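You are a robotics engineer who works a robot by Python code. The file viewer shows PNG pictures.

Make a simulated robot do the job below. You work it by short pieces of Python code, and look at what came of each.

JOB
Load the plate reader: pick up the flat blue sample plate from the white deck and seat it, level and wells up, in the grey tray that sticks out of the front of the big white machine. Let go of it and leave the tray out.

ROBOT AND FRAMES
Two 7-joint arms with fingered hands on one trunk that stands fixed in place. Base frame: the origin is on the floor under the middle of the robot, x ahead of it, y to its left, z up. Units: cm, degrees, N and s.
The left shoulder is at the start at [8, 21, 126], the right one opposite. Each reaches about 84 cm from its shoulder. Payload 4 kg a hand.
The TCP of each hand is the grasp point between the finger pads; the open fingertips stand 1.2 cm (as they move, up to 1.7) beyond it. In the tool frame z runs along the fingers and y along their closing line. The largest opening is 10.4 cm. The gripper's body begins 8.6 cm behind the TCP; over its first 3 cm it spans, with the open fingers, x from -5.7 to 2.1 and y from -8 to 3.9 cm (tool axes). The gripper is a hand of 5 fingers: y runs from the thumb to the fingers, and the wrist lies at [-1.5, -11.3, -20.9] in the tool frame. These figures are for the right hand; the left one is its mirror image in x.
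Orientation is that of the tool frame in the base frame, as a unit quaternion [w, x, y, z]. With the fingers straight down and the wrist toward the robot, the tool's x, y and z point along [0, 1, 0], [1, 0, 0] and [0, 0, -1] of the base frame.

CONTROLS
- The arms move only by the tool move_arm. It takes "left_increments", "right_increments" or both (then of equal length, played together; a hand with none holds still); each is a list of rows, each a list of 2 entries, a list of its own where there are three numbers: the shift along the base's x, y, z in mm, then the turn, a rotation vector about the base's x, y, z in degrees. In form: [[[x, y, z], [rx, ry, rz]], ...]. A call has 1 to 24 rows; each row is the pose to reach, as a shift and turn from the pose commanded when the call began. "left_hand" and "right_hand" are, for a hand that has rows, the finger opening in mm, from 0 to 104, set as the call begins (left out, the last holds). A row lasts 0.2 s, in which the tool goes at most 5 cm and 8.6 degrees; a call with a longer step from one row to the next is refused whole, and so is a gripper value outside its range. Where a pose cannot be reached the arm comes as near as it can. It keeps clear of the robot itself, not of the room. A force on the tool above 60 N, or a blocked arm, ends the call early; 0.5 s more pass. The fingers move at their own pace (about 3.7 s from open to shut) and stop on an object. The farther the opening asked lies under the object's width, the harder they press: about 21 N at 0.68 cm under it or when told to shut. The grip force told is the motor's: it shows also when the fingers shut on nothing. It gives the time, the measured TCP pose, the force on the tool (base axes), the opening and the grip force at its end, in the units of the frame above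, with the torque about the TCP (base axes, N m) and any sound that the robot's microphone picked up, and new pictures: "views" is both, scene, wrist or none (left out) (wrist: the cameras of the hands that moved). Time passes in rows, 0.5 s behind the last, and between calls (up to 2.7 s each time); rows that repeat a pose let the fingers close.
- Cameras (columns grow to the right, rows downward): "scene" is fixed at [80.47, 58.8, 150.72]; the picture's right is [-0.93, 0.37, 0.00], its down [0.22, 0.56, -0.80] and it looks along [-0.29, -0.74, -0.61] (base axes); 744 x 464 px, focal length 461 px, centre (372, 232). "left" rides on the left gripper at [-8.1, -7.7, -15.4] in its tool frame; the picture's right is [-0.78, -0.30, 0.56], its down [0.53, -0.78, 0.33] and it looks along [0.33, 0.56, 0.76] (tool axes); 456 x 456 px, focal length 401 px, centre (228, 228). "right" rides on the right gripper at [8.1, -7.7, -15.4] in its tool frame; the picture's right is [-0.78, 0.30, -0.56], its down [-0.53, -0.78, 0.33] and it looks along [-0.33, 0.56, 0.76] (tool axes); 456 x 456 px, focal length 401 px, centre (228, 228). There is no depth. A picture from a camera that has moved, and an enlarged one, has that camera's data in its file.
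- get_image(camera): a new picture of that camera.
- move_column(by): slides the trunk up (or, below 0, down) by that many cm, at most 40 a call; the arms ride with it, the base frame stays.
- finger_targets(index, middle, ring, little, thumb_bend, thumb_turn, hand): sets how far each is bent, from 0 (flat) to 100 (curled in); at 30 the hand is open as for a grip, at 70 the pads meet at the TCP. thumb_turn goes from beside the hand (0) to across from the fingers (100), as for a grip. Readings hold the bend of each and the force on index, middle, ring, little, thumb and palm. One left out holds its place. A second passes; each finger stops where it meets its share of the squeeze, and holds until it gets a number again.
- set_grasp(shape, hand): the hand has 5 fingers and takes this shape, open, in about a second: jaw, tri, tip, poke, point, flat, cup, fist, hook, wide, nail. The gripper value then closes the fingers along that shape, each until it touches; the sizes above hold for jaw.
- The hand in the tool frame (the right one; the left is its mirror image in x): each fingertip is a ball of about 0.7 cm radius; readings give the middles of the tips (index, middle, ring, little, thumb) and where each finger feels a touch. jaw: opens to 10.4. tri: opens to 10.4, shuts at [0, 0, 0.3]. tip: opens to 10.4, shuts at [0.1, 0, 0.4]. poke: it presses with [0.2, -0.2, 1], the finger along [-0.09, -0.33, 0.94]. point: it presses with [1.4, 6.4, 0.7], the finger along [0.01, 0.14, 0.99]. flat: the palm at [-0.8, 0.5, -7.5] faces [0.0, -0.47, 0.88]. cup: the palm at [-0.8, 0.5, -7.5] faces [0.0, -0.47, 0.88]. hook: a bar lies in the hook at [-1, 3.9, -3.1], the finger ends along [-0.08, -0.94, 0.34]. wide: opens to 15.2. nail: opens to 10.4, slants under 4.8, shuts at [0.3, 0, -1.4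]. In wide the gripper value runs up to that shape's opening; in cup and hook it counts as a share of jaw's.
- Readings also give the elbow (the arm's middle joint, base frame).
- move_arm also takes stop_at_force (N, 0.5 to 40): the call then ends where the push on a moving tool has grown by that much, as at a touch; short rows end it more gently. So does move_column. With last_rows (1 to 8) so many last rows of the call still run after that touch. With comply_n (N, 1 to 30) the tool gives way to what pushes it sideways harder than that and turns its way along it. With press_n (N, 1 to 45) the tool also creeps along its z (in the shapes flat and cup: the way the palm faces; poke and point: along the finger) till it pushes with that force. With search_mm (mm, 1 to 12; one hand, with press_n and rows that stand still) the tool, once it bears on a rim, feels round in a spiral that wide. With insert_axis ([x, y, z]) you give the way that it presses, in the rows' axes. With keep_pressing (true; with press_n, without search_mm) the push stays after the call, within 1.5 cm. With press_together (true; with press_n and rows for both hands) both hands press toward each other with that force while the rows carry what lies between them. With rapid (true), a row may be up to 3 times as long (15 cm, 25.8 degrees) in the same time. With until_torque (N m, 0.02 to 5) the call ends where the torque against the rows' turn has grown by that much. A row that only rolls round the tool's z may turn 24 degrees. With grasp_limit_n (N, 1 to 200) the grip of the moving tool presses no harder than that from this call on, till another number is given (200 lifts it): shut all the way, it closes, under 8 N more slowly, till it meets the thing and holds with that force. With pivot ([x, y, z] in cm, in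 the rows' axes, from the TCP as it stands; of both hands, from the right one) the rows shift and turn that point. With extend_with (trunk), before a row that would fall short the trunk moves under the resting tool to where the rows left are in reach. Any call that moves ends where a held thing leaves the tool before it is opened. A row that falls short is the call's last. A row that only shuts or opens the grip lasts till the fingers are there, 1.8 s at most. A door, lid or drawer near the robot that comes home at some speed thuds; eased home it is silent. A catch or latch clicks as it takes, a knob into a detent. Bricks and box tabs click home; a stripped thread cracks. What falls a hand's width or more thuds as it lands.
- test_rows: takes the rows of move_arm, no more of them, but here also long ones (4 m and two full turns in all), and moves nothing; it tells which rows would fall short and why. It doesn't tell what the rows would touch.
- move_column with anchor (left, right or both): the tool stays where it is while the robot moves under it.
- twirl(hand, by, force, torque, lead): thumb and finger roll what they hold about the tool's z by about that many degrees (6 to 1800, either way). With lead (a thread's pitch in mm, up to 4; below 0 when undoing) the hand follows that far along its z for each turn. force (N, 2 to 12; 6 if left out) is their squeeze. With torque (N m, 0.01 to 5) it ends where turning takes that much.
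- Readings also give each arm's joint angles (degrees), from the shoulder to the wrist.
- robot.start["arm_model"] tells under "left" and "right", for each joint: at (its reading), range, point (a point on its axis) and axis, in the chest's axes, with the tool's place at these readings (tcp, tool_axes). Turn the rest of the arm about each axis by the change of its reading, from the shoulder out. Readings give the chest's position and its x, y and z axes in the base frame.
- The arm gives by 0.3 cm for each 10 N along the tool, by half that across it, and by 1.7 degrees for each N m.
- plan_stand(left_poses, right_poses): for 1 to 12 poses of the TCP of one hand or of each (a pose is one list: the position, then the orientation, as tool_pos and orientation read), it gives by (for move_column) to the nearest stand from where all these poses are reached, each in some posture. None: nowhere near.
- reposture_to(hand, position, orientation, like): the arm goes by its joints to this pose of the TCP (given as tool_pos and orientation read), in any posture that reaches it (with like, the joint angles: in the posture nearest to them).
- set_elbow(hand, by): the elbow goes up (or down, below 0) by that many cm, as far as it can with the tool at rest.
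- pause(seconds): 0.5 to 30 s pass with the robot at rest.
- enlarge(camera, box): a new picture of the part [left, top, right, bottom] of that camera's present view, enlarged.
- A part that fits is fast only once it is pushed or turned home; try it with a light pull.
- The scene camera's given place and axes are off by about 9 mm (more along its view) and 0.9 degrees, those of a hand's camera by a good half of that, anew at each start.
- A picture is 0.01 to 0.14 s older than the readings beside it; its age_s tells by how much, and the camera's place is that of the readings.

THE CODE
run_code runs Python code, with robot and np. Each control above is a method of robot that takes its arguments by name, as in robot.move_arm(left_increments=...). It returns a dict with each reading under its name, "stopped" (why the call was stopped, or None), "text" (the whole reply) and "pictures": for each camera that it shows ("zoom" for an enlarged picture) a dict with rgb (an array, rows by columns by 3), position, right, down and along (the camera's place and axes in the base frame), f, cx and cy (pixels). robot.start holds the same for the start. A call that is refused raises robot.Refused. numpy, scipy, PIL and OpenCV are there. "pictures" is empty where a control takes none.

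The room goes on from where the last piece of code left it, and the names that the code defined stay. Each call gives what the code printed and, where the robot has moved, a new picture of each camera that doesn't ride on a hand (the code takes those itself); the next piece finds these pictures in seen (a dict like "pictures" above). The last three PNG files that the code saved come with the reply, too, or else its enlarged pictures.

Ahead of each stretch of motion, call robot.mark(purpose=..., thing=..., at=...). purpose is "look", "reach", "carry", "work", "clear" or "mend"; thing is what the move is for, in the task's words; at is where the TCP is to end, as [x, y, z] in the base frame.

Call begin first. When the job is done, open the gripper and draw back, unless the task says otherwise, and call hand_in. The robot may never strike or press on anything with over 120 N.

Request:
begin()

```text
The code runs in /workdir/runs/start0.
clock: 0.0
left_tool_pos: [52.01, 20.46, 115.42]
left_orientation: [0.0, 0.708, 0.707, 0.0]
left_wrist_force: [-0.2, 0.5, -0.4]
left_torque: [0.05, -0.02, -0.01]
left_finger_gap: 10.34
left_gripper_force: 0.0
left_shape: jaw
left_bend: [30.0, 30.0, 30.0, 30.0, 30.0, 97.0]
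left_finger forces: [0.0, 0.0, 0.1, 0.1, 0.0, 0.1]
left_fingertips: [[-0.61, 5.73, 0.3], [1.1, 5.88, 0.4], [2.84, 5.94, -0.01], [4.2, 5.75, -1.99], [0.01, -5.88, 0.2]]
left_joint angles: [40.4, 72.7, -48.8, 103.5, 49.1, -105.8, 37.0]
left_elbow: [28.52, 40.2, 115.8]
right_tool_pos: [49.31, -26.81, 116.2]
right_orientation: [-0.001, 0.707, 0.707, -0.001]
right_wrist_force: [-0.1, 0.1, -1.1]
right_torque: [0.0, -0.02, -0.01]
right_finger_gap: 10.36
right_gripper_force: 0.0
right_shape: jaw
right_bend: [30.0, 30.0, 30.0, 30.0, 30.0, 97.0]
right_finger forces: [0.1, 0.1, 0.0, 0.0, 0.0, 0.0]
right_fingertips: [[0.59, 5.78, 0.29], [-1.13, 5.9, 0.31], [-2.85, 5.93, -0.01], [-4.28, 5.64, -1.93], [0.09, -5.92, 0.2]]
right_joint angles: [49.8, 70.1, -43.4, 107.1, 53.0, -108.3, 28.6]
right_elbow: [24.69, -43.23, 114.46]
trunk travel left (down, up): [-63.5, 20.5]
chest position: [0.39, 0.04, 126.09]
chest axes: [[1.0, -0.0002, -0.0027], [0.0002, 1.0, 0.0002], [0.0027, -0.0002, 1.0]]
at 0 s; pictures: scene
```

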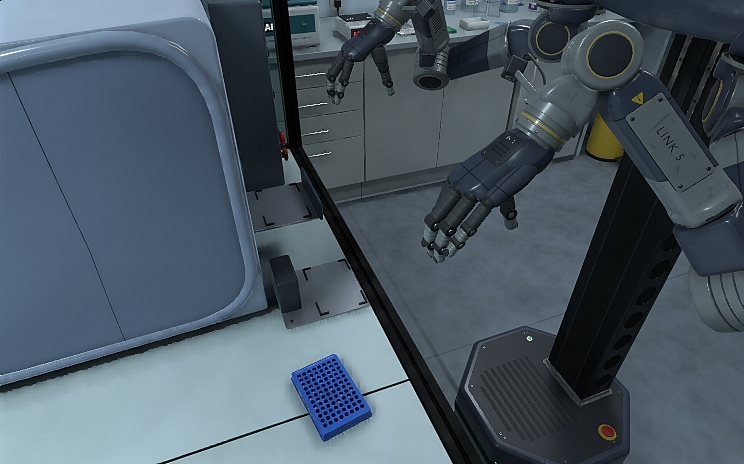

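```python
from PIL import Image
def save(p,name,scale=1):
    im=Image.fromarray(np.asarray(p['rgb']).astype('uint8'))
    if scale!=1: im=im.resize((int(im.width*scale),int(im.height*scale)),Image.LANCZOS)
    im.save(name)
print(robot.start.keys())
print(robot.start['arm_model'])
L=robot.get_image(camera='left'); R=robot.get_image(camera='right'); S=robot.get_image(camera='scene')
print(L.keys(), L['text'])
L0=L['pictures']['left'];R0=R['pictures']['right'];S0=S['pictures']['scene']
for p in (L0,R0,S0): print({k:v for k,v in p.items() if k!='rgb'})
save(L0,'L0.png',2);save(R0,'R0.png',2);save(S0,'S0.png',2)
```

```text
dict_keys(['stopped', 'text', 'clock', 'left_tool_pos', 'left_orientation', 'left_wrist_force', 'left_torque', 'left_finger_gap', 'left_gripper_force', 'left_shape', 'left_bend', 'left_finger forces', 'left_fingertips', 'left_joint angles', 'left_elbow', 'right_tool_pos', 'right_orientation', 'right_wrist_force', 'right_torque', 'right_finger_gap', 'right_gripper_force', 'right_shape', 'right_bend', 'right_finger forces', 'right_fingertips', 'right_joint angles', 'right_elbow', 'trunk travel left (down, up)', 'chest position', 'chest axes', 'pictures', 'arm_model'])
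{'left': {'at': [40.39, 72.67, -48.84, 103.53, 49.13, -105.82, 37.0], 'range': [[-107.0, 107.0], [-66.0, 124.0], [-147.0, 147.0], [2.0, 147.0], [-164.0, 164.0], [-115.0, 115.0], [-172.0, 172.0]], 'point': [[7.64, 21.02, 7.03], [7.66, 21.02, 0.03], [14.21, 26.59, -2.64], [28.22, 40.47, -10.11], [30.8, 33.92, -3.29], [39.93, 22.12, 10.62], [44.17, 22.12, 5.05]], 'axis': [[-0.0027, 0.0002, 1.0], [0.648, -0.7617, 0.0019], [-0.7279, -0.6185, 0.296], [0.2576, -0.6467, -0.7179], [-0.4475, 0.5786, -0.6819], [-0.479, -0.799, -0.3636], [-0.6045, 0.0, 0.7966]], 'slides': [False, False, False, False, False, False, False], 'tcp': [51.35, 20.62, -10.26], 'tool_axes': [[-0.0005, 1.0, -0.0004], [1.0, 0.0005, 0.0034], [0.0034, -0.0004, -1.0]]}, 'right': {'at': [49.81, 70.05, -43.42, 107.12, 53.04, -108.26, 28.6], 'range': [[-107.0, 107.0], [-66.0, 124.0], [-147.0, 147.0], [2.0, 147.0], [-164.0, 164.0], [-115.0, 115.0], [-172.0, 172.0]], 'point': [[7.64, -20.98, 7.03], [7.66, -20.98, 0.03], [13.12, -27.44, -3.02], [24.52, -43.03, -11.52], [27.5, -37.44, -4.03], [37.17, -28.17, 11.35], [41.41, -28.17, 5.78]], 'axis': [[0.0027, -0.0002, -1.0], [-0.7639, -0.6454, -0.002], [0.6076, -0.7181, -0.3394], [-0.4052, -0.6477, 0.6451], [0.474, 0.4546, 0.7541], [0.3811, -0.878, 0.2898], [0.6053, 0.0, -0.796]], 'slides': [False, False, False, False, False, False, False], 'tcp': [48.61, -26.67, -9.52], 'tool_axes': [[-0.0001, 1.0, 0.0], [1.0, 0.0001, 0.0044], [0.0044, 0.0, -1.0]]}}
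dict_keys(['stopped', 'text', 'taken', 'pictures']) taken
{'position': array([ 44.24,  12.27, 130.84]), 'right': array([-0.2972, -0.7764, -0.5557]), 'down': array([-0.778 ,  0.5344, -0.3306]), 'along': array([ 0.5536,  0.334 , -0.7628]), 'f': 400.7, 'cx': 228.0, 'cy': 228.0, 'age_s': 0.033}
{'position': array([ 41.5 , -18.64, 131.59]), 'right': array([ 0.2962, -0.7768,  0.5557]), 'down': array([-0.7778, -0.5338, -0.3316]), 'along': array([ 0.5542, -0.3341, -0.7623]), 'f': 400.7, 'cx': 228.0, 'cy': 228.0, 'age_s': 0.044}
{'position': array([ 80.47,  58.8 , 150.72]), 'right': array([-0.9297,  0.3682,  0.    ]), 'down': array([ 0.2233,  0.5637, -0.7952]), 'along': array([-0.2928, -0.7393, -0.6063]), 'f': 461.4, 'cx': 372.0, 'cy': 232.0, 'age_s': 0.081}
at 0 s; pictures: L0.png, R0.png, S0.png
```

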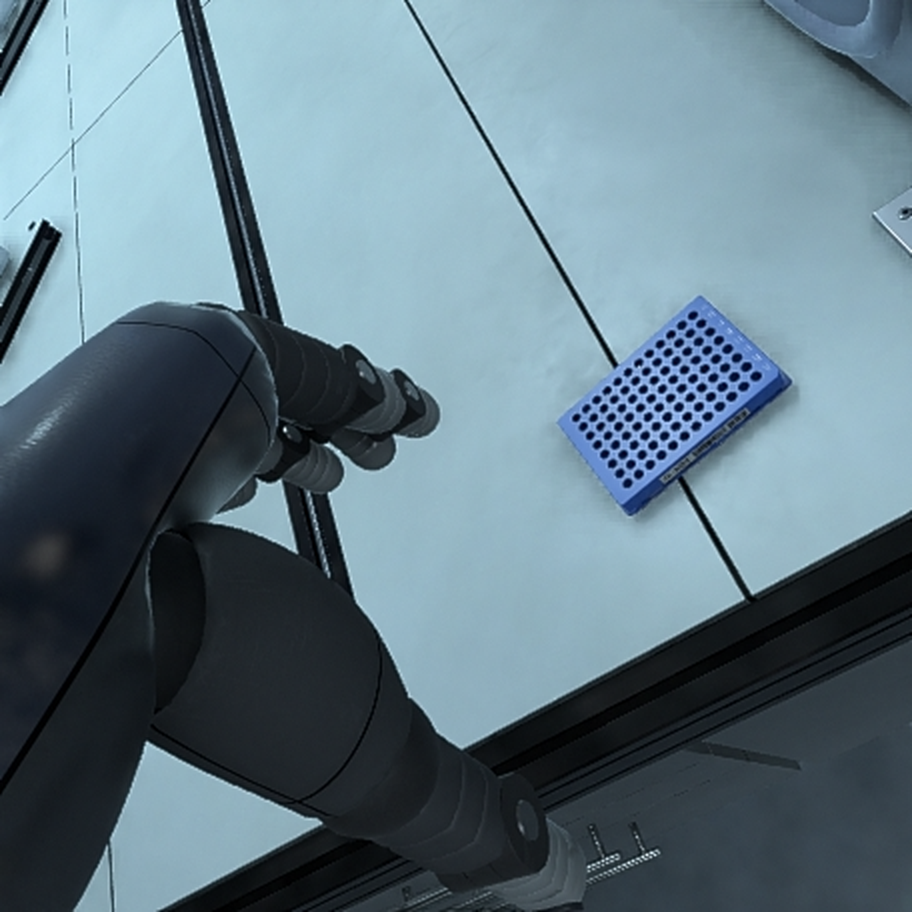

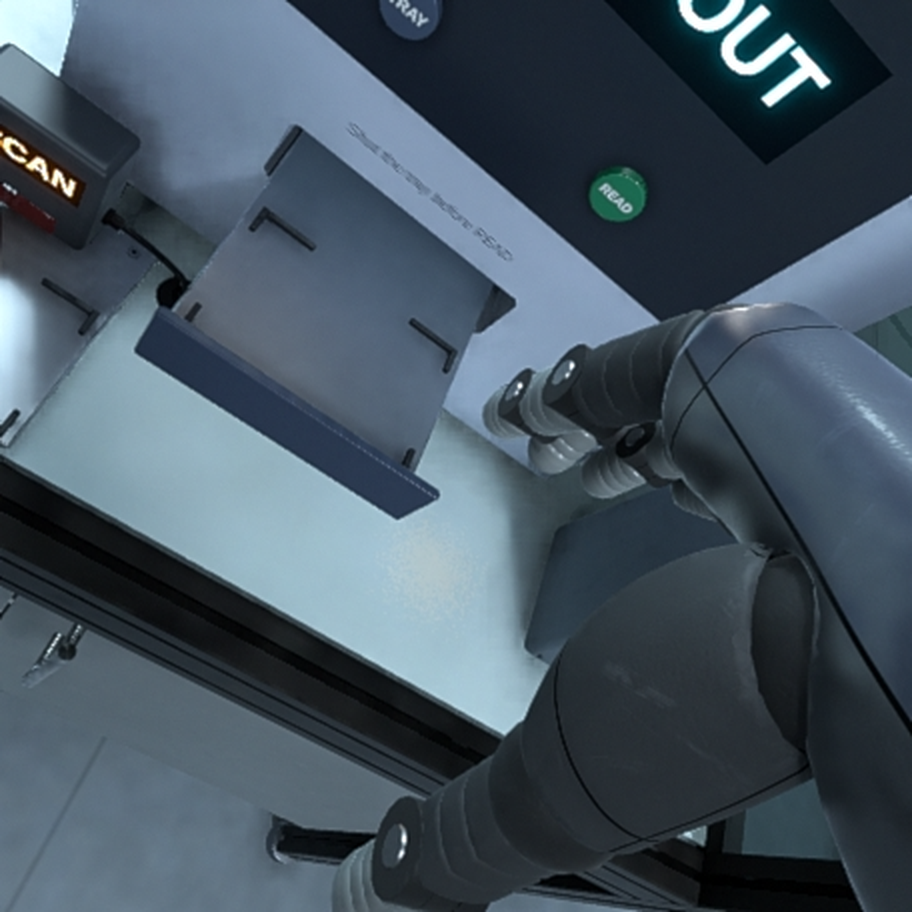

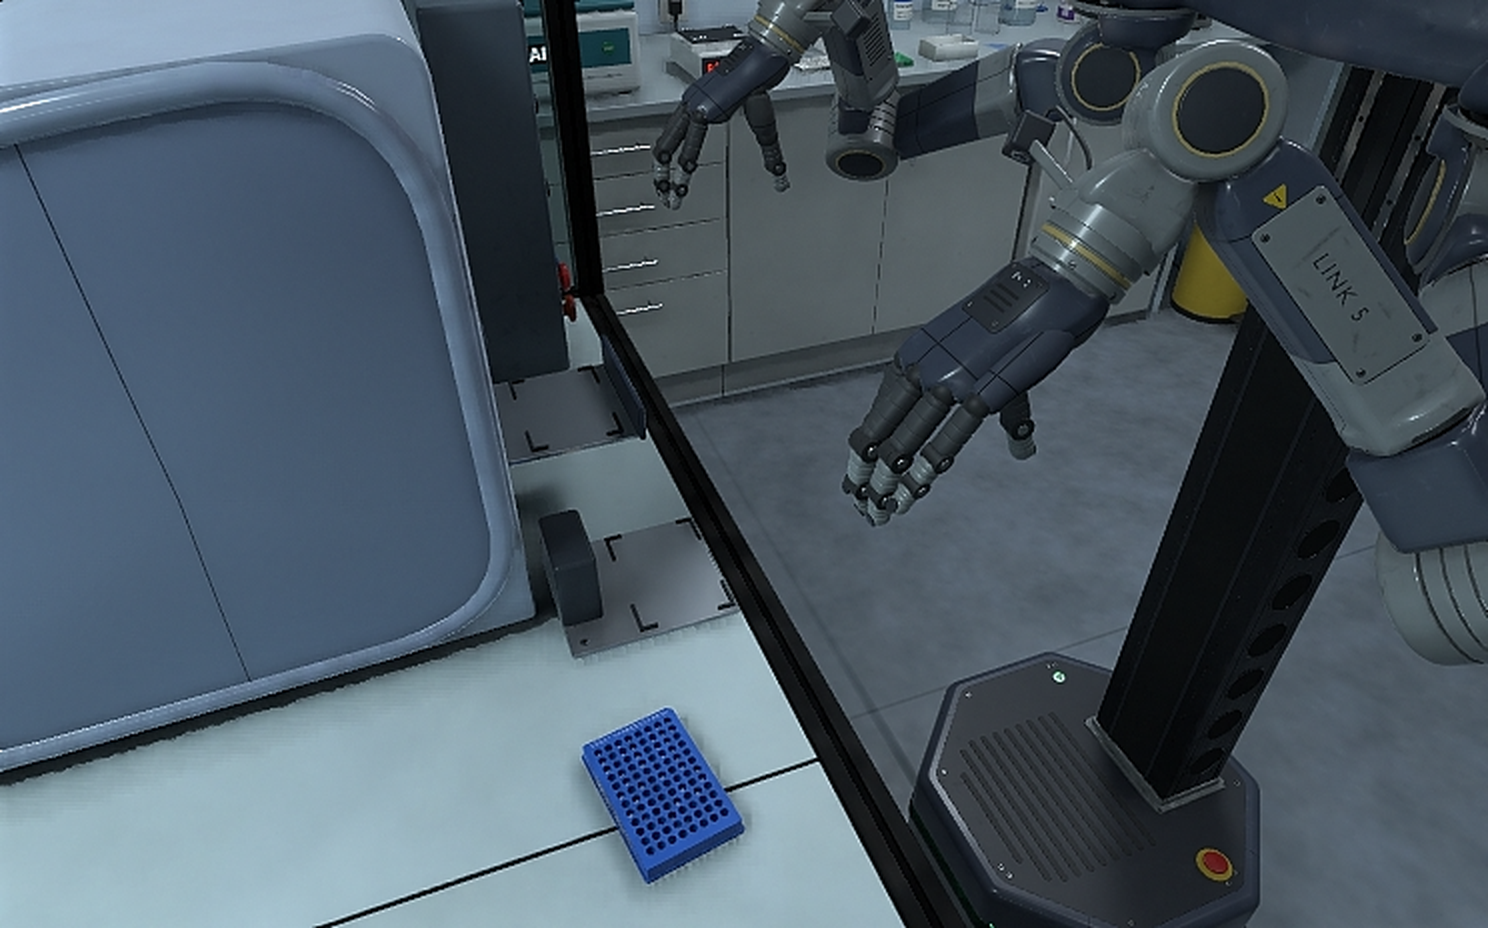

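```python
def zoom(cam,box,name=None):
    r=robot.enlarge(camera=cam,box=box); p=r['pictures']['zoom']
    print(name,p['rgb'].shape,{k:v for k,v in p.items() if k!='rgb'})
    if name: save(p,name)
    return p
Zs_plate=zoom('scene',[275,340,391,456],'a.png')
Zs_tray=zoom('scene',[230,140,346,256],'b.png')
Zl_plate=zoom('left',[270,135,406,271],'c.png')
```

```text
a.png (464, 744, 3) {'position': array([ 80.47,  58.8 , 150.72]), 'right': array([-0.9297,  0.3682,  0.    ]), 'down': array([ 0.2233,  0.5637, -0.7952]), 'along': array([-0.2928, -0.7393, -0.6063]), 'f': 1845.7, 'cx': 528.0, 'cy': -432.0, 'age_s': 0.081}
b.png (464, 744, 3) {'position': array([ 80.47,  58.8 , 150.72]), 'right': array([-0.9297,  0.3682,  0.    ]), 'down': array([ 0.2233,  0.5637, -0.7952]), 'along': array([-0.2928, -0.7393, -0.6063]), 'f': 1845.7, 'cx': 708.0, 'cy': 368.0, 'age_s': 0.081}
c.png (456, 456, 3) {'position': array([ 44.24,  12.27, 130.84]), 'right': array([-0.2972, -0.7764, -0.5557]), 'down': array([-0.778 ,  0.5344, -0.3306]), 'along': array([ 0.5536,  0.334 , -0.7628]), 'f': 1343.7, 'cx': -140.8, 'cy': 311.8, 'age_s': 0.033}
at 0 s; pictures: a.png, b.png, c.png
```

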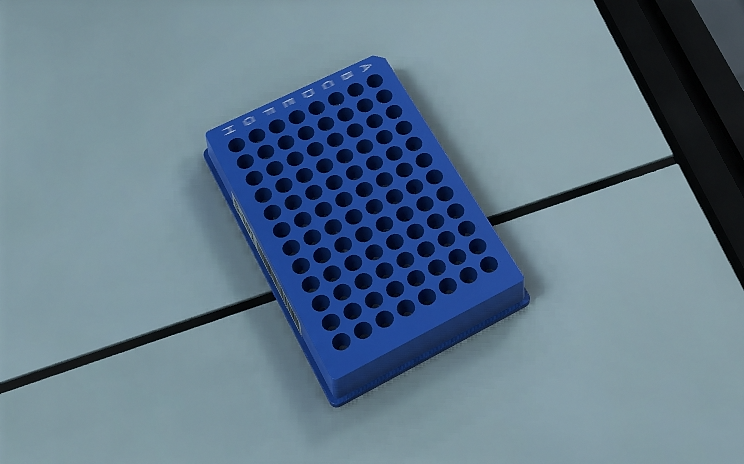

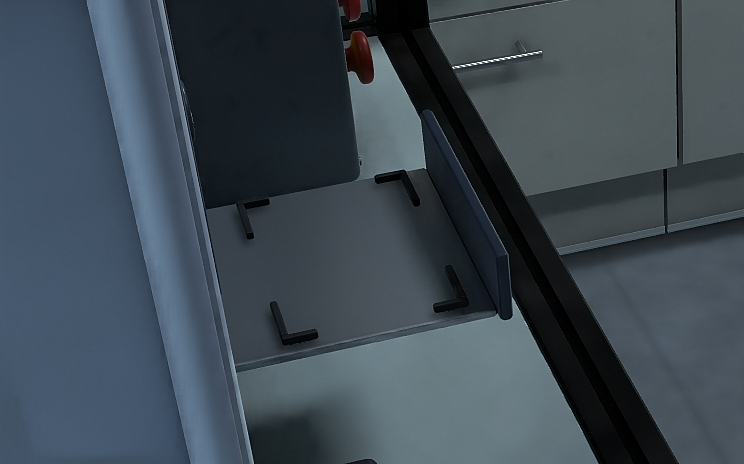

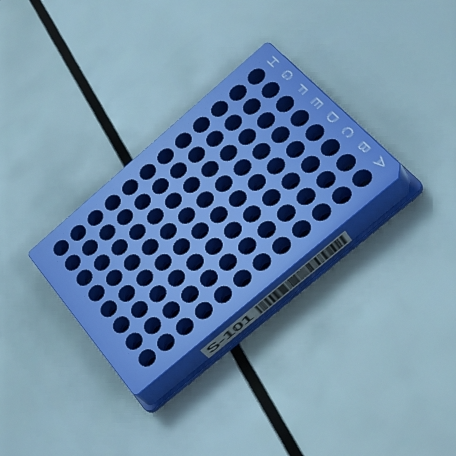

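```python
Zr_tray=zoom('right',[55,50,275,270]); save(Zr_tray,'a.png',2)
Zr_2=zoom('right',[0,10,130,140]); save(Zr_2,'b.png',2)
Zs_scan=zoom('scene',[255,240,385,340]); save(Zs_scan,'c.png',2)
```

```text
None (456, 456, 3) {'position': array([ 41.5 , -18.64, 131.59]), 'right': array([ 0.2962, -0.7768,  0.5557]), 'down': array([-0.7778, -0.5338, -0.3316]), 'along': array([ 0.5542, -0.3341, -0.7623]), 'f': 830.6, 'cx': 358.6, 'cy': 368.9, 'age_s': 0.044}
None (456, 456, 3) {'position': array([ 41.5 , -18.64, 131.59]), 'right': array([ 0.2962, -0.7768,  0.5557]), 'down': array([-0.7778, -0.5338, -0.3316]), 'along': array([ 0.5542, -0.3341, -0.7623]), 'f': 1405.7, 'cx': 799.8, 'cy': 764.7, 'age_s': 0.044}
None (464, 744, 3) {'position': array([ 80.47,  58.8 , 150.72]), 'right': array([-0.9297,  0.3682,  0.    ]), 'down': array([ 0.2233,  0.5637, -0.7952]), 'along': array([-0.2928, -0.7393, -0.6063]), 'f': 2141.0, 'cx': 613.3, 'cy': -37.1, 'age_s': 0.081}
at 0 s; pictures: a.png, b.png, c.png
```

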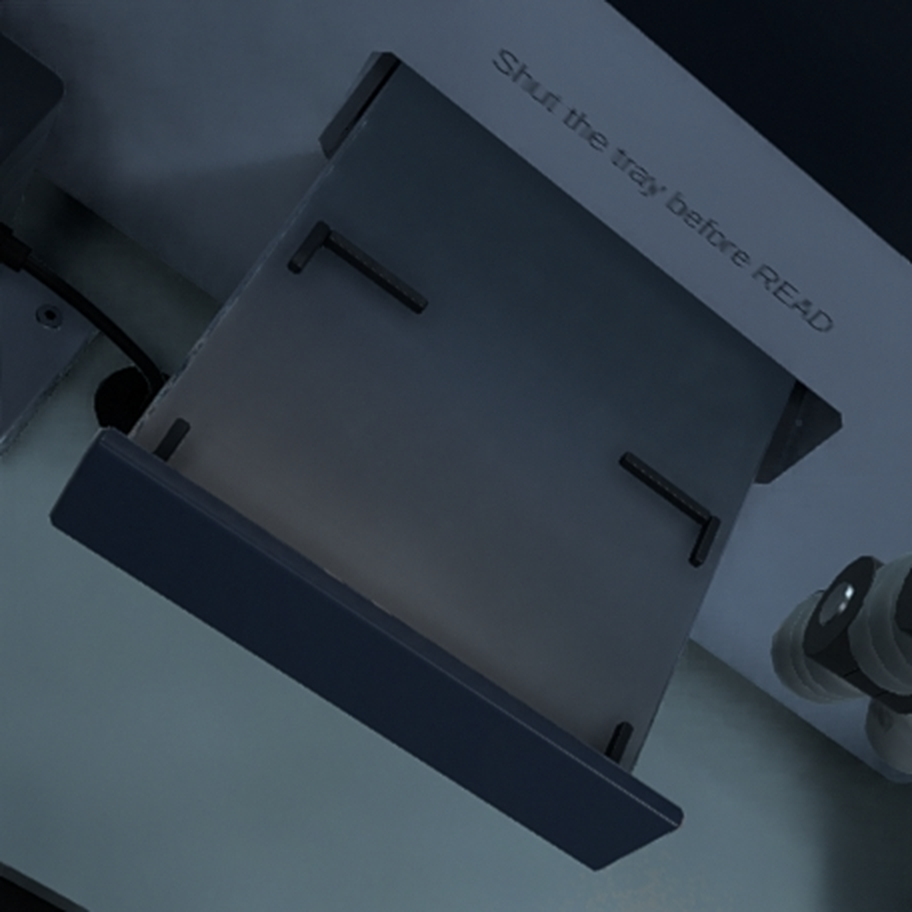

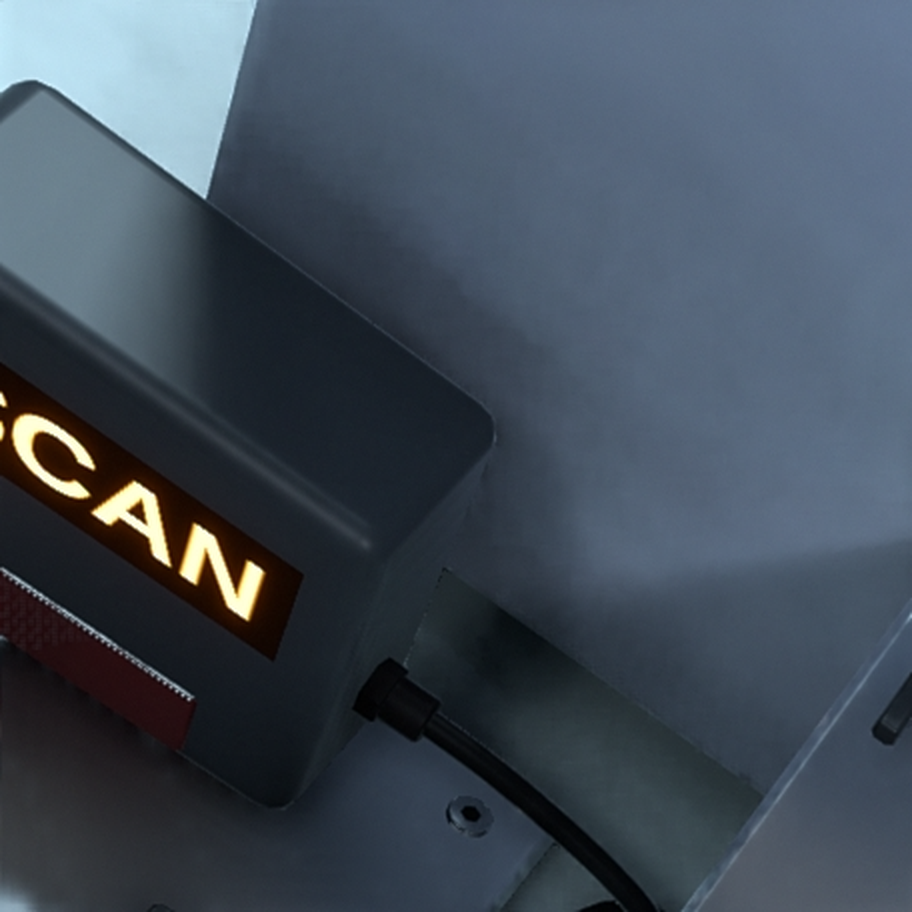

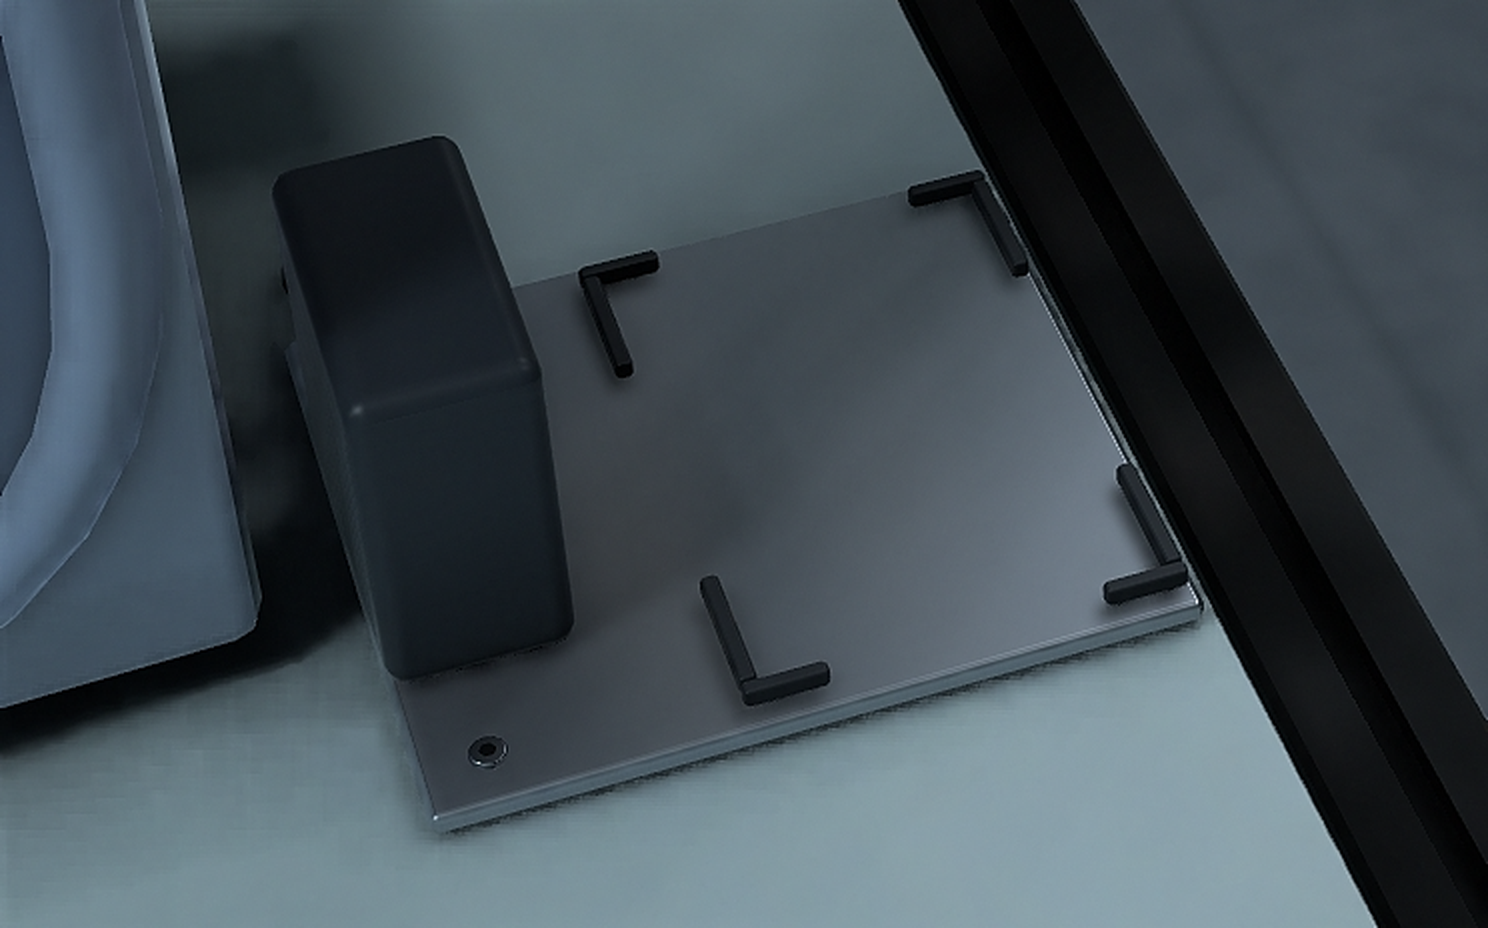

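```python
import cv2
from scipy.spatial.transform import Rotation as Rot
from scipy.optimize import least_squares
from scipy import ndimage as ndi
np.set_printoptions(precision=3,suppress=True)
def camR(p): 
    M=np.array([p['right'],p['down'],p['along']]).T
    U,_,V=np.linalg.svd(M); return U@V
def ray(p,u,v):
    d=camR(p)@np.array([(u-p['cx'])/p['f'],(v-p['cy'])/p['f'],1]); return np.array(p['position'],float),d/np.linalg.norm(d)
def proj(p,X):
    c=(np.atleast_2d(X)-p['position'])@camR(p)
    return np.c_[p['cx']+p['f']*c[:,0]/c[:,2],p['cy']+p['f']*c[:,1]/c[:,2]]
def onz(p,u,v,z):
    o,d=ray(p,u,v); return o+d*(z-o[2])/d[2]
def tri(*obs):
    A=np.zeros((3,3));b=np.zeros(3);rs=[]
    for p,u,v in obs:
        o,d=ray(p,u,v);M=np.eye(3)-np.outer(d,d);A+=M;b+=M@o;rs.append((o,M))
    X=np.linalg.solve(A,b); return X,[round(float(np.linalg.norm(M@(X-o))),2) for o,M in rs]
# wells: col i 0..11, row j 0..7 (A..H)
G=np.array([[(i-5.5)*.9,(3.5-j)*.9,0] for i in range(12) for j in range(8)])
def wells(p,A1,H1,A12,H12,rad=None):
    src=np.float32([[-4.95,3.15],[-4.95,-3.15],[4.95,3.15],[4.95,-3.15]])
    H=cv2.getPerspectiveTransform(src,np.float32([A1,H1,A12,H12]))
    im=p['rgb'][:,:,2].astype(np.float32)
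    for it in range(3):
        pts=[]
        for g in G:
            xs=np.linspace(-.45,.45,37);xx,yy=np.meshgrid(xs,xs)
            q=cv2.perspectiveTransform(np.dstack([xx+g[0],yy+g[1]]).astype(np.float32),H)
            pa=cv2.remap(im,q[...,0]-.5,q[...,1]-.5,cv2.INTER_LINEAR)
            rr=np.hypot(xx,yy); hi=np.median(pa[rr>.42]); lo=np.median(pa[rr<.2])
            w=np.clip(((hi*.65+lo*.35)-pa)/((hi-lo)*.3),0,1)*(rr<.45)
            c=np.array([(w*xx).sum(),(w*yy).sum()])/w.sum()+g[:2]
            pts.append(cv2.perspectiveTransform(c[None,None].astype(np.float32),H)[0,0])
        pts=np.array(pts); H,_=cv2.findHomography(G[:,:2],pts,cv2.RANSAC,1.5)
    return pts
def pnp(p,P,uv,x0):
    f=lambda x:(proj(p,Rot.from_rotvec(x[3:]).apply(P)+x[:3])-uv).ravel()
    r=least_squares(f,x0,loss='soft_l1'); return r.x,np.sqrt(np.mean(r.fun**2))
ws=wells(Zs_plate,(375,81),(236,145),(489,264),(341,342))
wl=wells(Zl_plate,(362,178),(256,76),(147,358),(61,248))
for p,w in((Zs_plate,ws),(Zl_plate,wl)):
    x,e=pnp(p,G,w,[60,15,85,0,0,1.57]); print(x[:3],Rot.from_rotvec(x[3:]).as_euler('xyz',degrees=True),e)
T=np.array([tri((Zs_plate,*a),(Zl_plate,*b))[0] for a,b in zip(ws,wl)])
print(T.mean(0),T[[0,7,88,95]],tri((Zs_plate,*ws[0]),(Zl_plate,*wl[0]))[1])
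print(np.linalg.norm(T[0]-T[88]),np.linalg.norm(T[0]-T[7]))
# tray
print(tri((Zs_tray,285,338),(Zr_tray,323/2,228/2)))
print(tri((Zs_tray,240,204),(Zr_tray,714/2,521/2)))
print(tri((Zs_tray,435,305),(Zr_tray,184/2,421/2)))
print(tri((Zs_tray,376,177),(Zr_tray,626/2,724/2)))
print('lip',tri((Zs_tray,503,254),(Zr_tray,108/2,432/2)),tri((Zs_tray,427,111),(Zr_tray,682/2,815/2)))
```

```text
[70.864 16.282 86.108] [ 0.124  0.075 98.568] 0.025692928704033356
[71.323 17.202 86.12 ] [ 0.25  -0.304 99.381] 0.021036767282464272
[70.907 17.014 87.02 ] [[68.591 11.736 87.071]
 [74.704 12.712 87.067]
 [67.101 21.323 86.968]
 [73.226 22.299 86.978]] [0.12, 0.12]
9.702471641048145 6.190176012096432
(array([ 73.067, -17.835,  96.476]), [0.38, 0.38])
(array([ 72.887, -31.136,  96.55 ]), [0.42, 0.42])
(array([ 65.425, -17.781,  96.474]), [0.37, 0.37])
(array([ 65.267, -31.113,  96.521]), [0.38, 0.38])
lip (array([ 61.992, -16.702,  99.432]), [0.41, 0.41]) (array([ 61.816, -32.204,  99.519]), [0.46, 0.46])
at 0 s; pictures: none, as the robot has not moved
```

```python
R0m=np.array([[0,1,0],[1,0,0],[0,0,-1.]]).T
def ori(yaw,roll=0,pitch=0):
    # roll>0: wrist toward -y ; pitch>0: wrist toward the robot
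    return Rot.from_euler('z',yaw,degrees=True)*Rot.from_euler('y',-pitch,degrees=True)*Rot.from_euler('x',roll,degrees=True)*Rot.from_matrix(R0m)
def quat(r): q=r.as_quat(); return [float(q[3]),float(q[0]),float(q[1]),float(q[2])]
def unq(q): return Rot.from_quat([q[1],q[2],q[3],q[0]])
for roll,pitch in[(0,0),(0,5),(10,3),(13,3),(13,5),(15,5),(20,5),(25,6),(30,6),(0,10),(0,15)]:
    o=ori(9.3,roll,pitch);P=np.array([71.2,17.1,86.0]);w=P+o.apply([-1.5,-11.3,-20.9])
    r=robot.plan_stand(right_poses=[list(P)+quat(o)])
    print('R',roll,pitch,w,round(np.hypot(w[0]-8.05,w[1]+20.94),1),r['text'])
for roll,pitch in[(0,0),(-13,3),(-20,5),(-25,6),(-30,6)]:
    o=ori(-0.7,roll,pitch);P=np.array([68.5,-24.5,97.5]);w=P+o.apply([1.5,-11.3,-20.9])
    r=robot.plan_stand(left_poses=[list(P)+quat(o)])
    print('L',roll,pitch,w,round(np.hypot(w[0]-8.05,w[1]-21.06),1),r['text'])
Za=zoom('scene',[270,160,347,237]); save(Za,'a.png',2)
Zb=zoom('scene',[305,385,382,450]); save(Zb,'b.png',2)
Zc=zoom('scene',[470,160,547,237]); save(Zc,'c.png',2)
```

```text
R 0 0 [ 60.291  13.794 106.9  ] 62.7 by: None
R 0 5 [ 58.536  13.506 105.836] 61.1 by: None
R 10 3 [ 59.839  10.065 105.703] 60.4 by: None
R 13 3 [ 60.025   9.025 105.408] 60.0 by: None
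R 13 5 [ 59.364   8.917 104.966] 59.4 by: None
R 15 5 [ 59.496   8.234 104.739] 59.1 by: None
R 20 5 [ 59.829   6.566 104.069] 58.6 by: None
R 25 6 [ 59.868   4.916 103.026] 57.9 by: None
R 30 6 [ 60.219   3.396 102.074] 57.6 by: None
R 0 10 [ 56.879  13.235 104.62 ] 59.6 by: None
R 0 15 [ 55.333  12.982 103.263] 58.2 by: None
L 0 0 [ 57.219 -22.862 118.4  ] 65.9 by: None
L -13 3 [ 56.244 -18.187 116.908] 62.2 by: None
L -20 5 [ 55.682 -15.785 115.569] 60.2 by: None
L -25 6 [ 55.474 -14.148 114.526] 59.1 by: None
L -30 6 [ 55.593 -12.592 113.574] 58.2 by: None
None (464, 744, 3) {'position': array([ 80.47,  58.8 , 150.72]), 'right': array([-0.93 ,  0.368,  0.   ]), 'down': array([ 0.223,  0.564, -0.795]), 'along': array([-0.293, -0.739, -0.606]), 'f': 2780.5, 'cx': 754.6, 'cy': 433.9, 'age_s': 0.081}
None (464, 744, 3) {'position': array([ 80.47,  58.8 , 150.72]), 'right': array([-0.93 ,  0.368,  0.   ]), 'down': array([ 0.223,  0.564, -0.795]), 'along': array([-0.293, -0.739, -0.606]), 'f': 3293.8, 'cx': 575.4, 'cy': -1092.2, 'age_s': 0.081}
None (464, 744, 3) {'position': array([ 80.47,  58.8 , 150.72]), 'right': array([-0.93 ,  0.368,  0.   ]), 'down': array([ 0.223,  0.564, -0.795]), 'along': array([-0.293, -0.739, -0.606]), 'f': 2780.5, 'cx': -450.5, 'cy': 433.9, 'age_s': 0.081}
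at 0 s; pictures: scene, a.png, b.png, c.png
```

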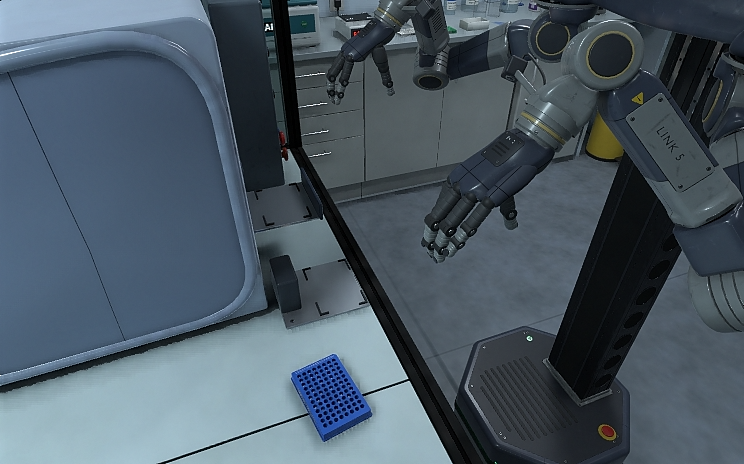

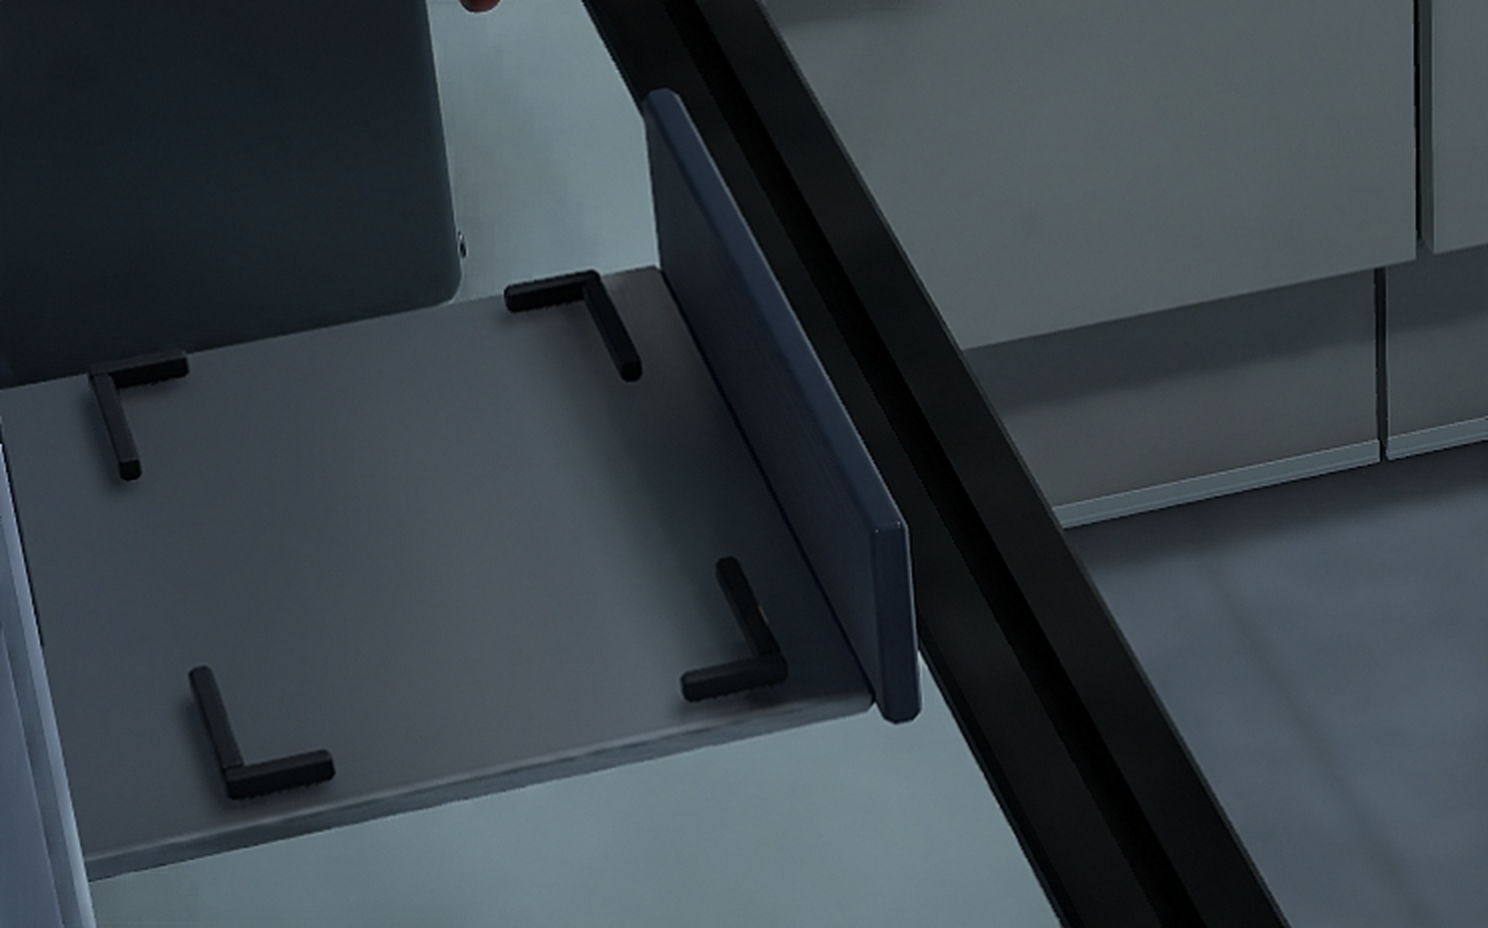

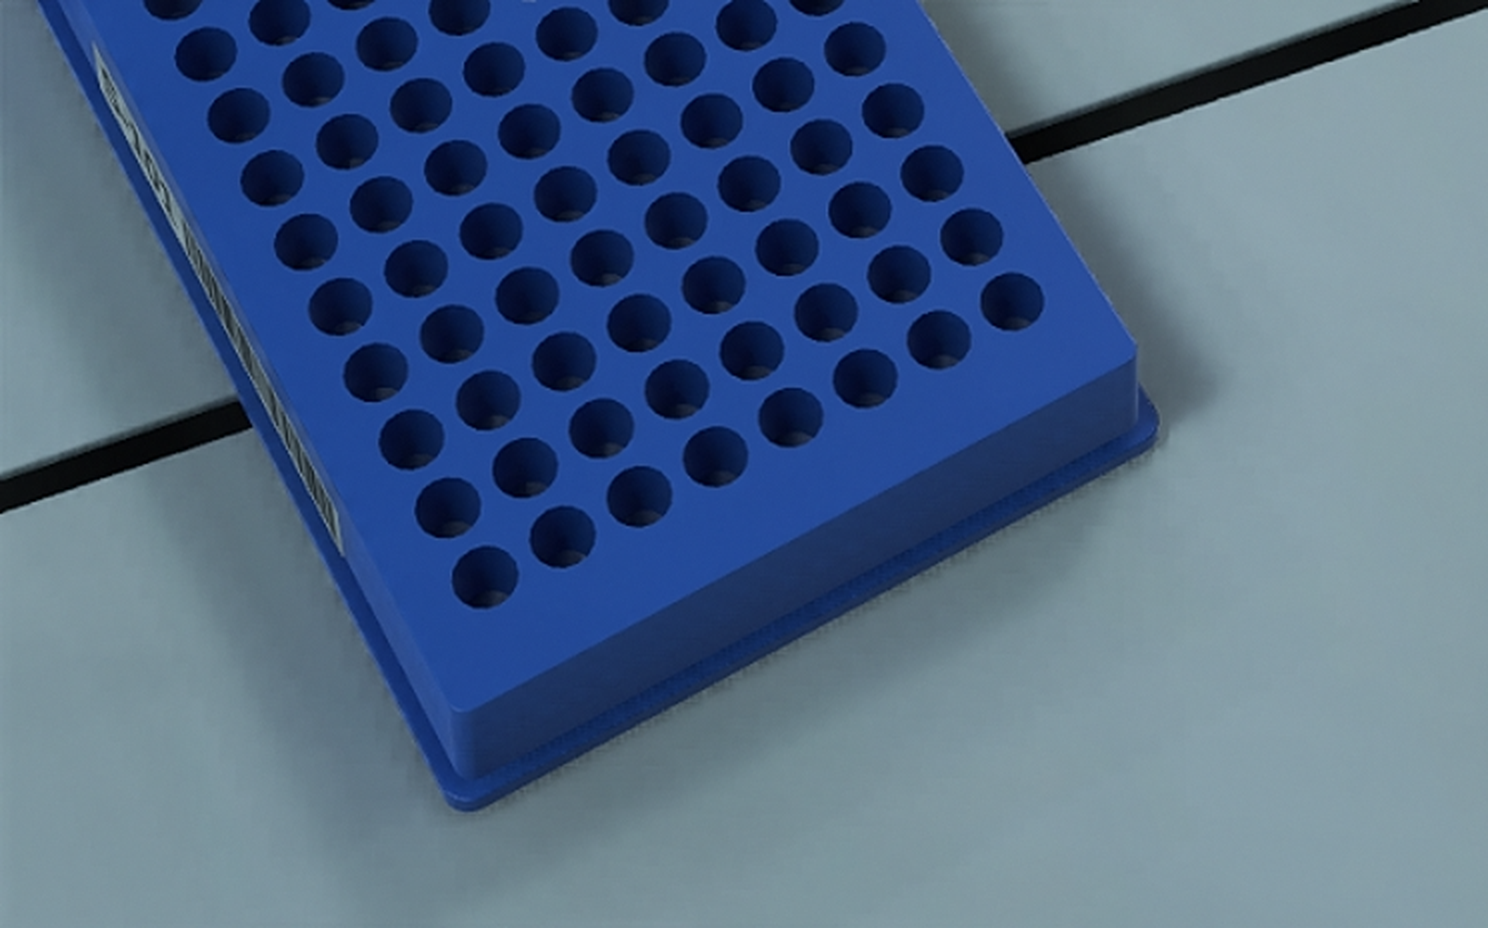

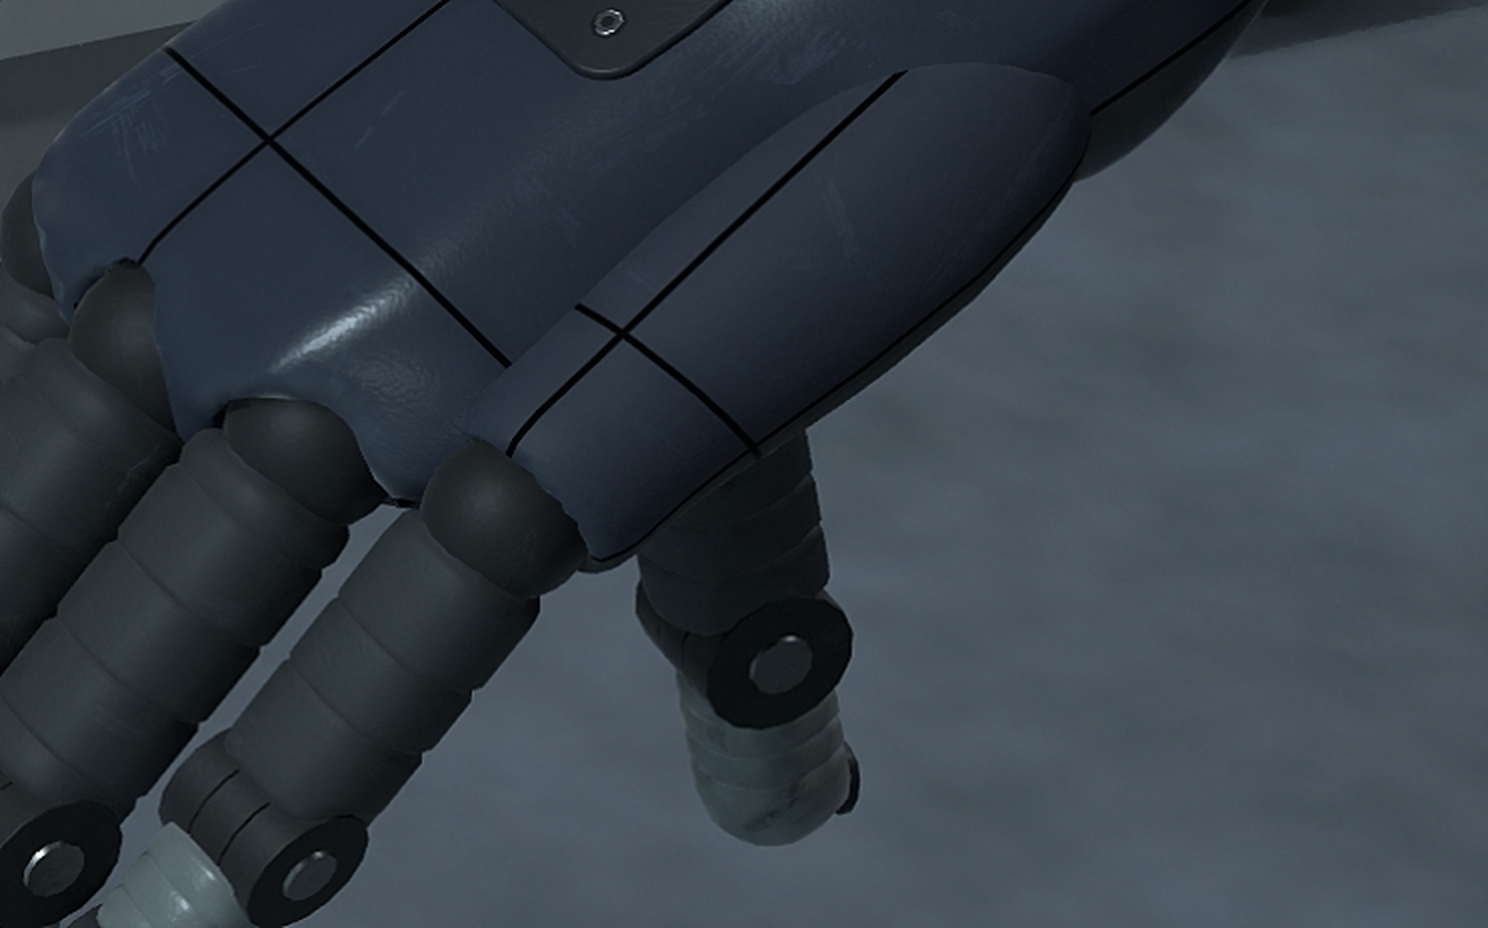

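```python
st=robot.start
def row_to(hand,P,o,state):
    p0=np.array(state[hand+'_tool_pos']);o0=unq(state[hand+'_orientation'])
    return [list(map(float,(np.array(P)-p0)*10)),list(map(float,(o*o0.inv()).as_rotvec(degrees=True)))]
for roll,pitch in[(13,5),(20,5),(25,6),(30,6),(0,15),(20,15)]:
    o=ori(9.3,roll,pitch);P=np.array([71.2,17.1,107.0])
    r=robot.test_rows(right_increments=[row_to('right',P,o,st)],left_increments=[[[-100,250,0],[0,0,0]]])
    print('R',roll,pitch,r['text'])
for roll,pitch in[(-20,5),(-30,6)]:
    o=ori(-0.7,roll,pitch);P=np.array([68.5,-24.5,108])
    r=robot.test_rows(left_increments=[row_to('left',P,o,st)],right_increments=[[[-100,-250,0],[0,0,0]]])
    print('L',roll,pitch,r['text'])
for y in (17,12,8,4,0,-4,-8,-12,-16):
    o=ori(0,5,0);P=[68,y,86]
    print(y,robot.plan_stand(right_poses=[P+quat(o)])['text'],robot.plan_stand(left_poses=[P+quat(ori(0,-5,0))])['text'])
# geometry in scene cam
zt=95.7
for n,(u,v) in dict(FLc=(233,772),FRc=(97,370),NLc=(777,659),NRc=(590,274),FLe=(198,669),FRe=(129,460),NLe=(726,560),NRe=(631,362),FLs=(331,754),FRs=(185,354),NLs=(683,677),NRs=(505,289)).items(): print(n,onz(Za,u/2,v/2,zt))
print('lip base',onz(Za,871/2,690/2,zt-.3),onz(Za,660/2,268/2,zt-.3))
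for z in(98.3,98.6,98.9):print('lip top',onz(Za,874/2,527/2,z),onz(Za,905/2,521/2,z),onz(Za,648/2,93/2,z))
x,e=pnp(Zs_plate,G,ws,[60,15,85,0,0,1.57]);Rp=Rot.from_rotvec(x[3:])
for u,v in[(458,713),(1139,352)]: print('top',Rp.inv().apply(onz(Zb,u/2,v/2,x[2])-x[:3]))
for h in(1.3,1.44,1.6):
  for u,v in[(460,818),(1165,438)]: print('bot',Rp.inv().apply(onz(Zb,u/2,v/2,x[2]-h)-x[:3]))
```

```text
R 13 5 every row is in reach
left fingertips at the last pose, as now bent (base frame): [[47.7, 45.0, 115.2], [47.8, 46.7, 115.1], [47.9, 48.4, 115.5], [47.6, 49.9, 117.4], [36.0, 45.6, 115.3]]
right fingertips at the last pose, as now bent (base frame): [[76.6, 18.8, 107.4], [77.0, 17.2, 107.0], [77.3, 15.5, 107.0], [77.3, 13.6, 108.5], [65.2, 16.3, 106.3]]
R 20 5 every row is in reach
left fingertips at the last pose, as now bent (base frame): [[47.7, 45.0, 115.2], [47.8, 46.7, 115.1], [47.9, 48.4, 115.5], [47.6, 49.9, 117.4], [36.0, 45.6, 115.3]]
right fingertips at the last pose, as now bent (base frame): [[76.6, 18.8, 107.5], [77.0, 17.3, 106.8], [77.3, 15.6, 106.6], [77.3, 13.5, 107.9], [65.2, 16.3, 106.4]]
R 25 6 every row is in reach
left fingertips at the last pose, as now bent (base frame): [[47.7, 45.0, 115.2], [47.8, 46.7, 115.1], [47.9, 48.4, 115.5], [47.6, 49.9, 117.4], [36.0, 45.6, 115.3]]
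right fingertips at the last pose, as now bent (base frame): [[76.6, 18.8, 107.7], [77.0, 17.4, 106.9], [77.3, 15.7, 106.5], [77.4, 13.5, 107.6], [65.2, 16.4, 106.3]]
R 30 6 every row is in reach
left fingertips at the last pose, as now bent (base frame): [[47.7, 45.0, 115.2], [47.8, 46.7, 115.1], [47.9, 48.4, 115.5], [47.6, 49.9, 117.4], [36.0, 45.6, 115.3]]
right fingertips at the last pose, as now bent (base frame): [[76.6, 18.8, 107.7], [77.0, 17.4, 106.8], [77.3, 15.8, 106.3], [77.4, 13.5, 107.2], [65.2, 16.4, 106.3]]
R 0 15 every row is in reach
left fingertips at the last pose, as now bent (base frame): [[47.7, 45.0, 115.2], [47.8, 46.7, 115.1], [47.9, 48.4, 115.5], [47.6, 49.9, 117.4], [36.0, 45.6, 115.3]]
right fingertips at the last pose, as now bent (base frame): [[76.5, 18.7, 108.3], [76.9, 17.1, 108.2], [77.1, 15.4, 108.6], [76.6, 13.8, 110.4], [65.4, 16.3, 105.3]]
R 20 15 every row is in reach
left fingertips at the last pose, as now bent (base frame): [[47.7, 45.0, 115.2], [47.8, 46.7, 115.1], [47.9, 48.4, 115.5], [47.6, 49.9, 117.4], [36.0, 45.6, 115.3]]
right fingertips at the last pose, as now bent (base frame): [[76.4, 18.8, 108.5], [77.0, 17.3, 107.9], [77.3, 15.6, 107.7], [77.1, 13.5, 108.9], [65.4, 16.4, 105.3]]
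L -20 5 every row is in reach
left fingertips at the last pose, as now bent (base frame): [[74.1, -25.1, 108.5], [74.3, -23.5, 107.9], [74.4, -21.8, 107.7], [74.1, -19.7, 108.9], [62.5, -24.4, 107.4]]
right fingertips at the last pose, as now bent (base frame): [[44.9, -51.1, 116.0], [45.0, -52.8, 115.9], [45.0, -54.5, 116.3], [44.8, -56.0, 118.2], [33.2, -51.7, 116.1]]
L -30 6 every row is in reach
left fingertips at the last pose, as now bent (base frame): [[74.1, -25.1, 108.7], [74.3, -23.7, 107.8], [74.5, -22.0, 107.3], [74.1, -19.8, 108.2], [62.5, -24.4, 107.3]]
right fingertips at the last pose, as now bent (base frame): [[44.9, -51.1, 116.0], [45.0, -52.8, 115.9], [45.0, -54.5, 116.3], [44.8, -56.0, 118.2], [33.2, -51.7, 116.1]]
17 by: None by: -20.0
12 by: None by: -20.0
8 by: -20.0 by: -20.0
4 by: -20.0 by: -20.0
0 by: -20.0 by: -20.0
-4 by: -20.0 by: -20.0
-8 by: -20.0 by: -20.0
-12 by: -20.0 by: None
-16 by: -20.0 by: None
FLc [ 72.737 -18.588  95.7  ]
FRc [ 72.584 -32.017  95.7  ]
NLc [ 63.407 -18.413  95.7  ]
NRc [ 63.273 -31.99   95.7  ]
FLe [ 72.703 -21.775  95.7  ]
FRe [ 72.595 -28.756  95.7  ]
NLe [ 63.422 -21.669  95.7  ]
NRe [ 63.336 -28.652  95.7  ]
FLs [ 71.108 -18.491  95.7  ]
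FRs [ 70.965 -31.973  95.7  ]
NLs [ 65.044 -18.487  95.7  ]
NRs [ 64.9  -32.05  95.7 ]
lip base [ 62.066 -17.349  95.4  ] [ 61.881 -32.208  95.4  ]
lip top [ 61.64  -17.908  98.3  ] [ 61.1  -17.89  98.3 ] [ 61.435 -33.752  98.3  ]
lip top [ 61.747 -17.469  98.6  ] [ 61.211 -17.451  98.6  ] [ 61.544 -33.223  98.6  ]
lip top [ 61.855 -17.03   98.9  ] [ 61.322 -17.013  98.9  ] [ 61.653 -32.693  98.9  ]
top [ 6.161 -4.025  0.017]
top [ 6.161  4.049 -0.001]
bot [ 6.508 -4.261 -1.282]
bot [ 6.495  4.178 -1.301]
bot [ 6.436 -4.236 -1.422]
bot [ 6.423  4.22  -1.441]
bot [ 6.353 -4.209 -1.583]
bot [ 6.341  4.268 -1.601]
at 0 s; pictures: scene
```

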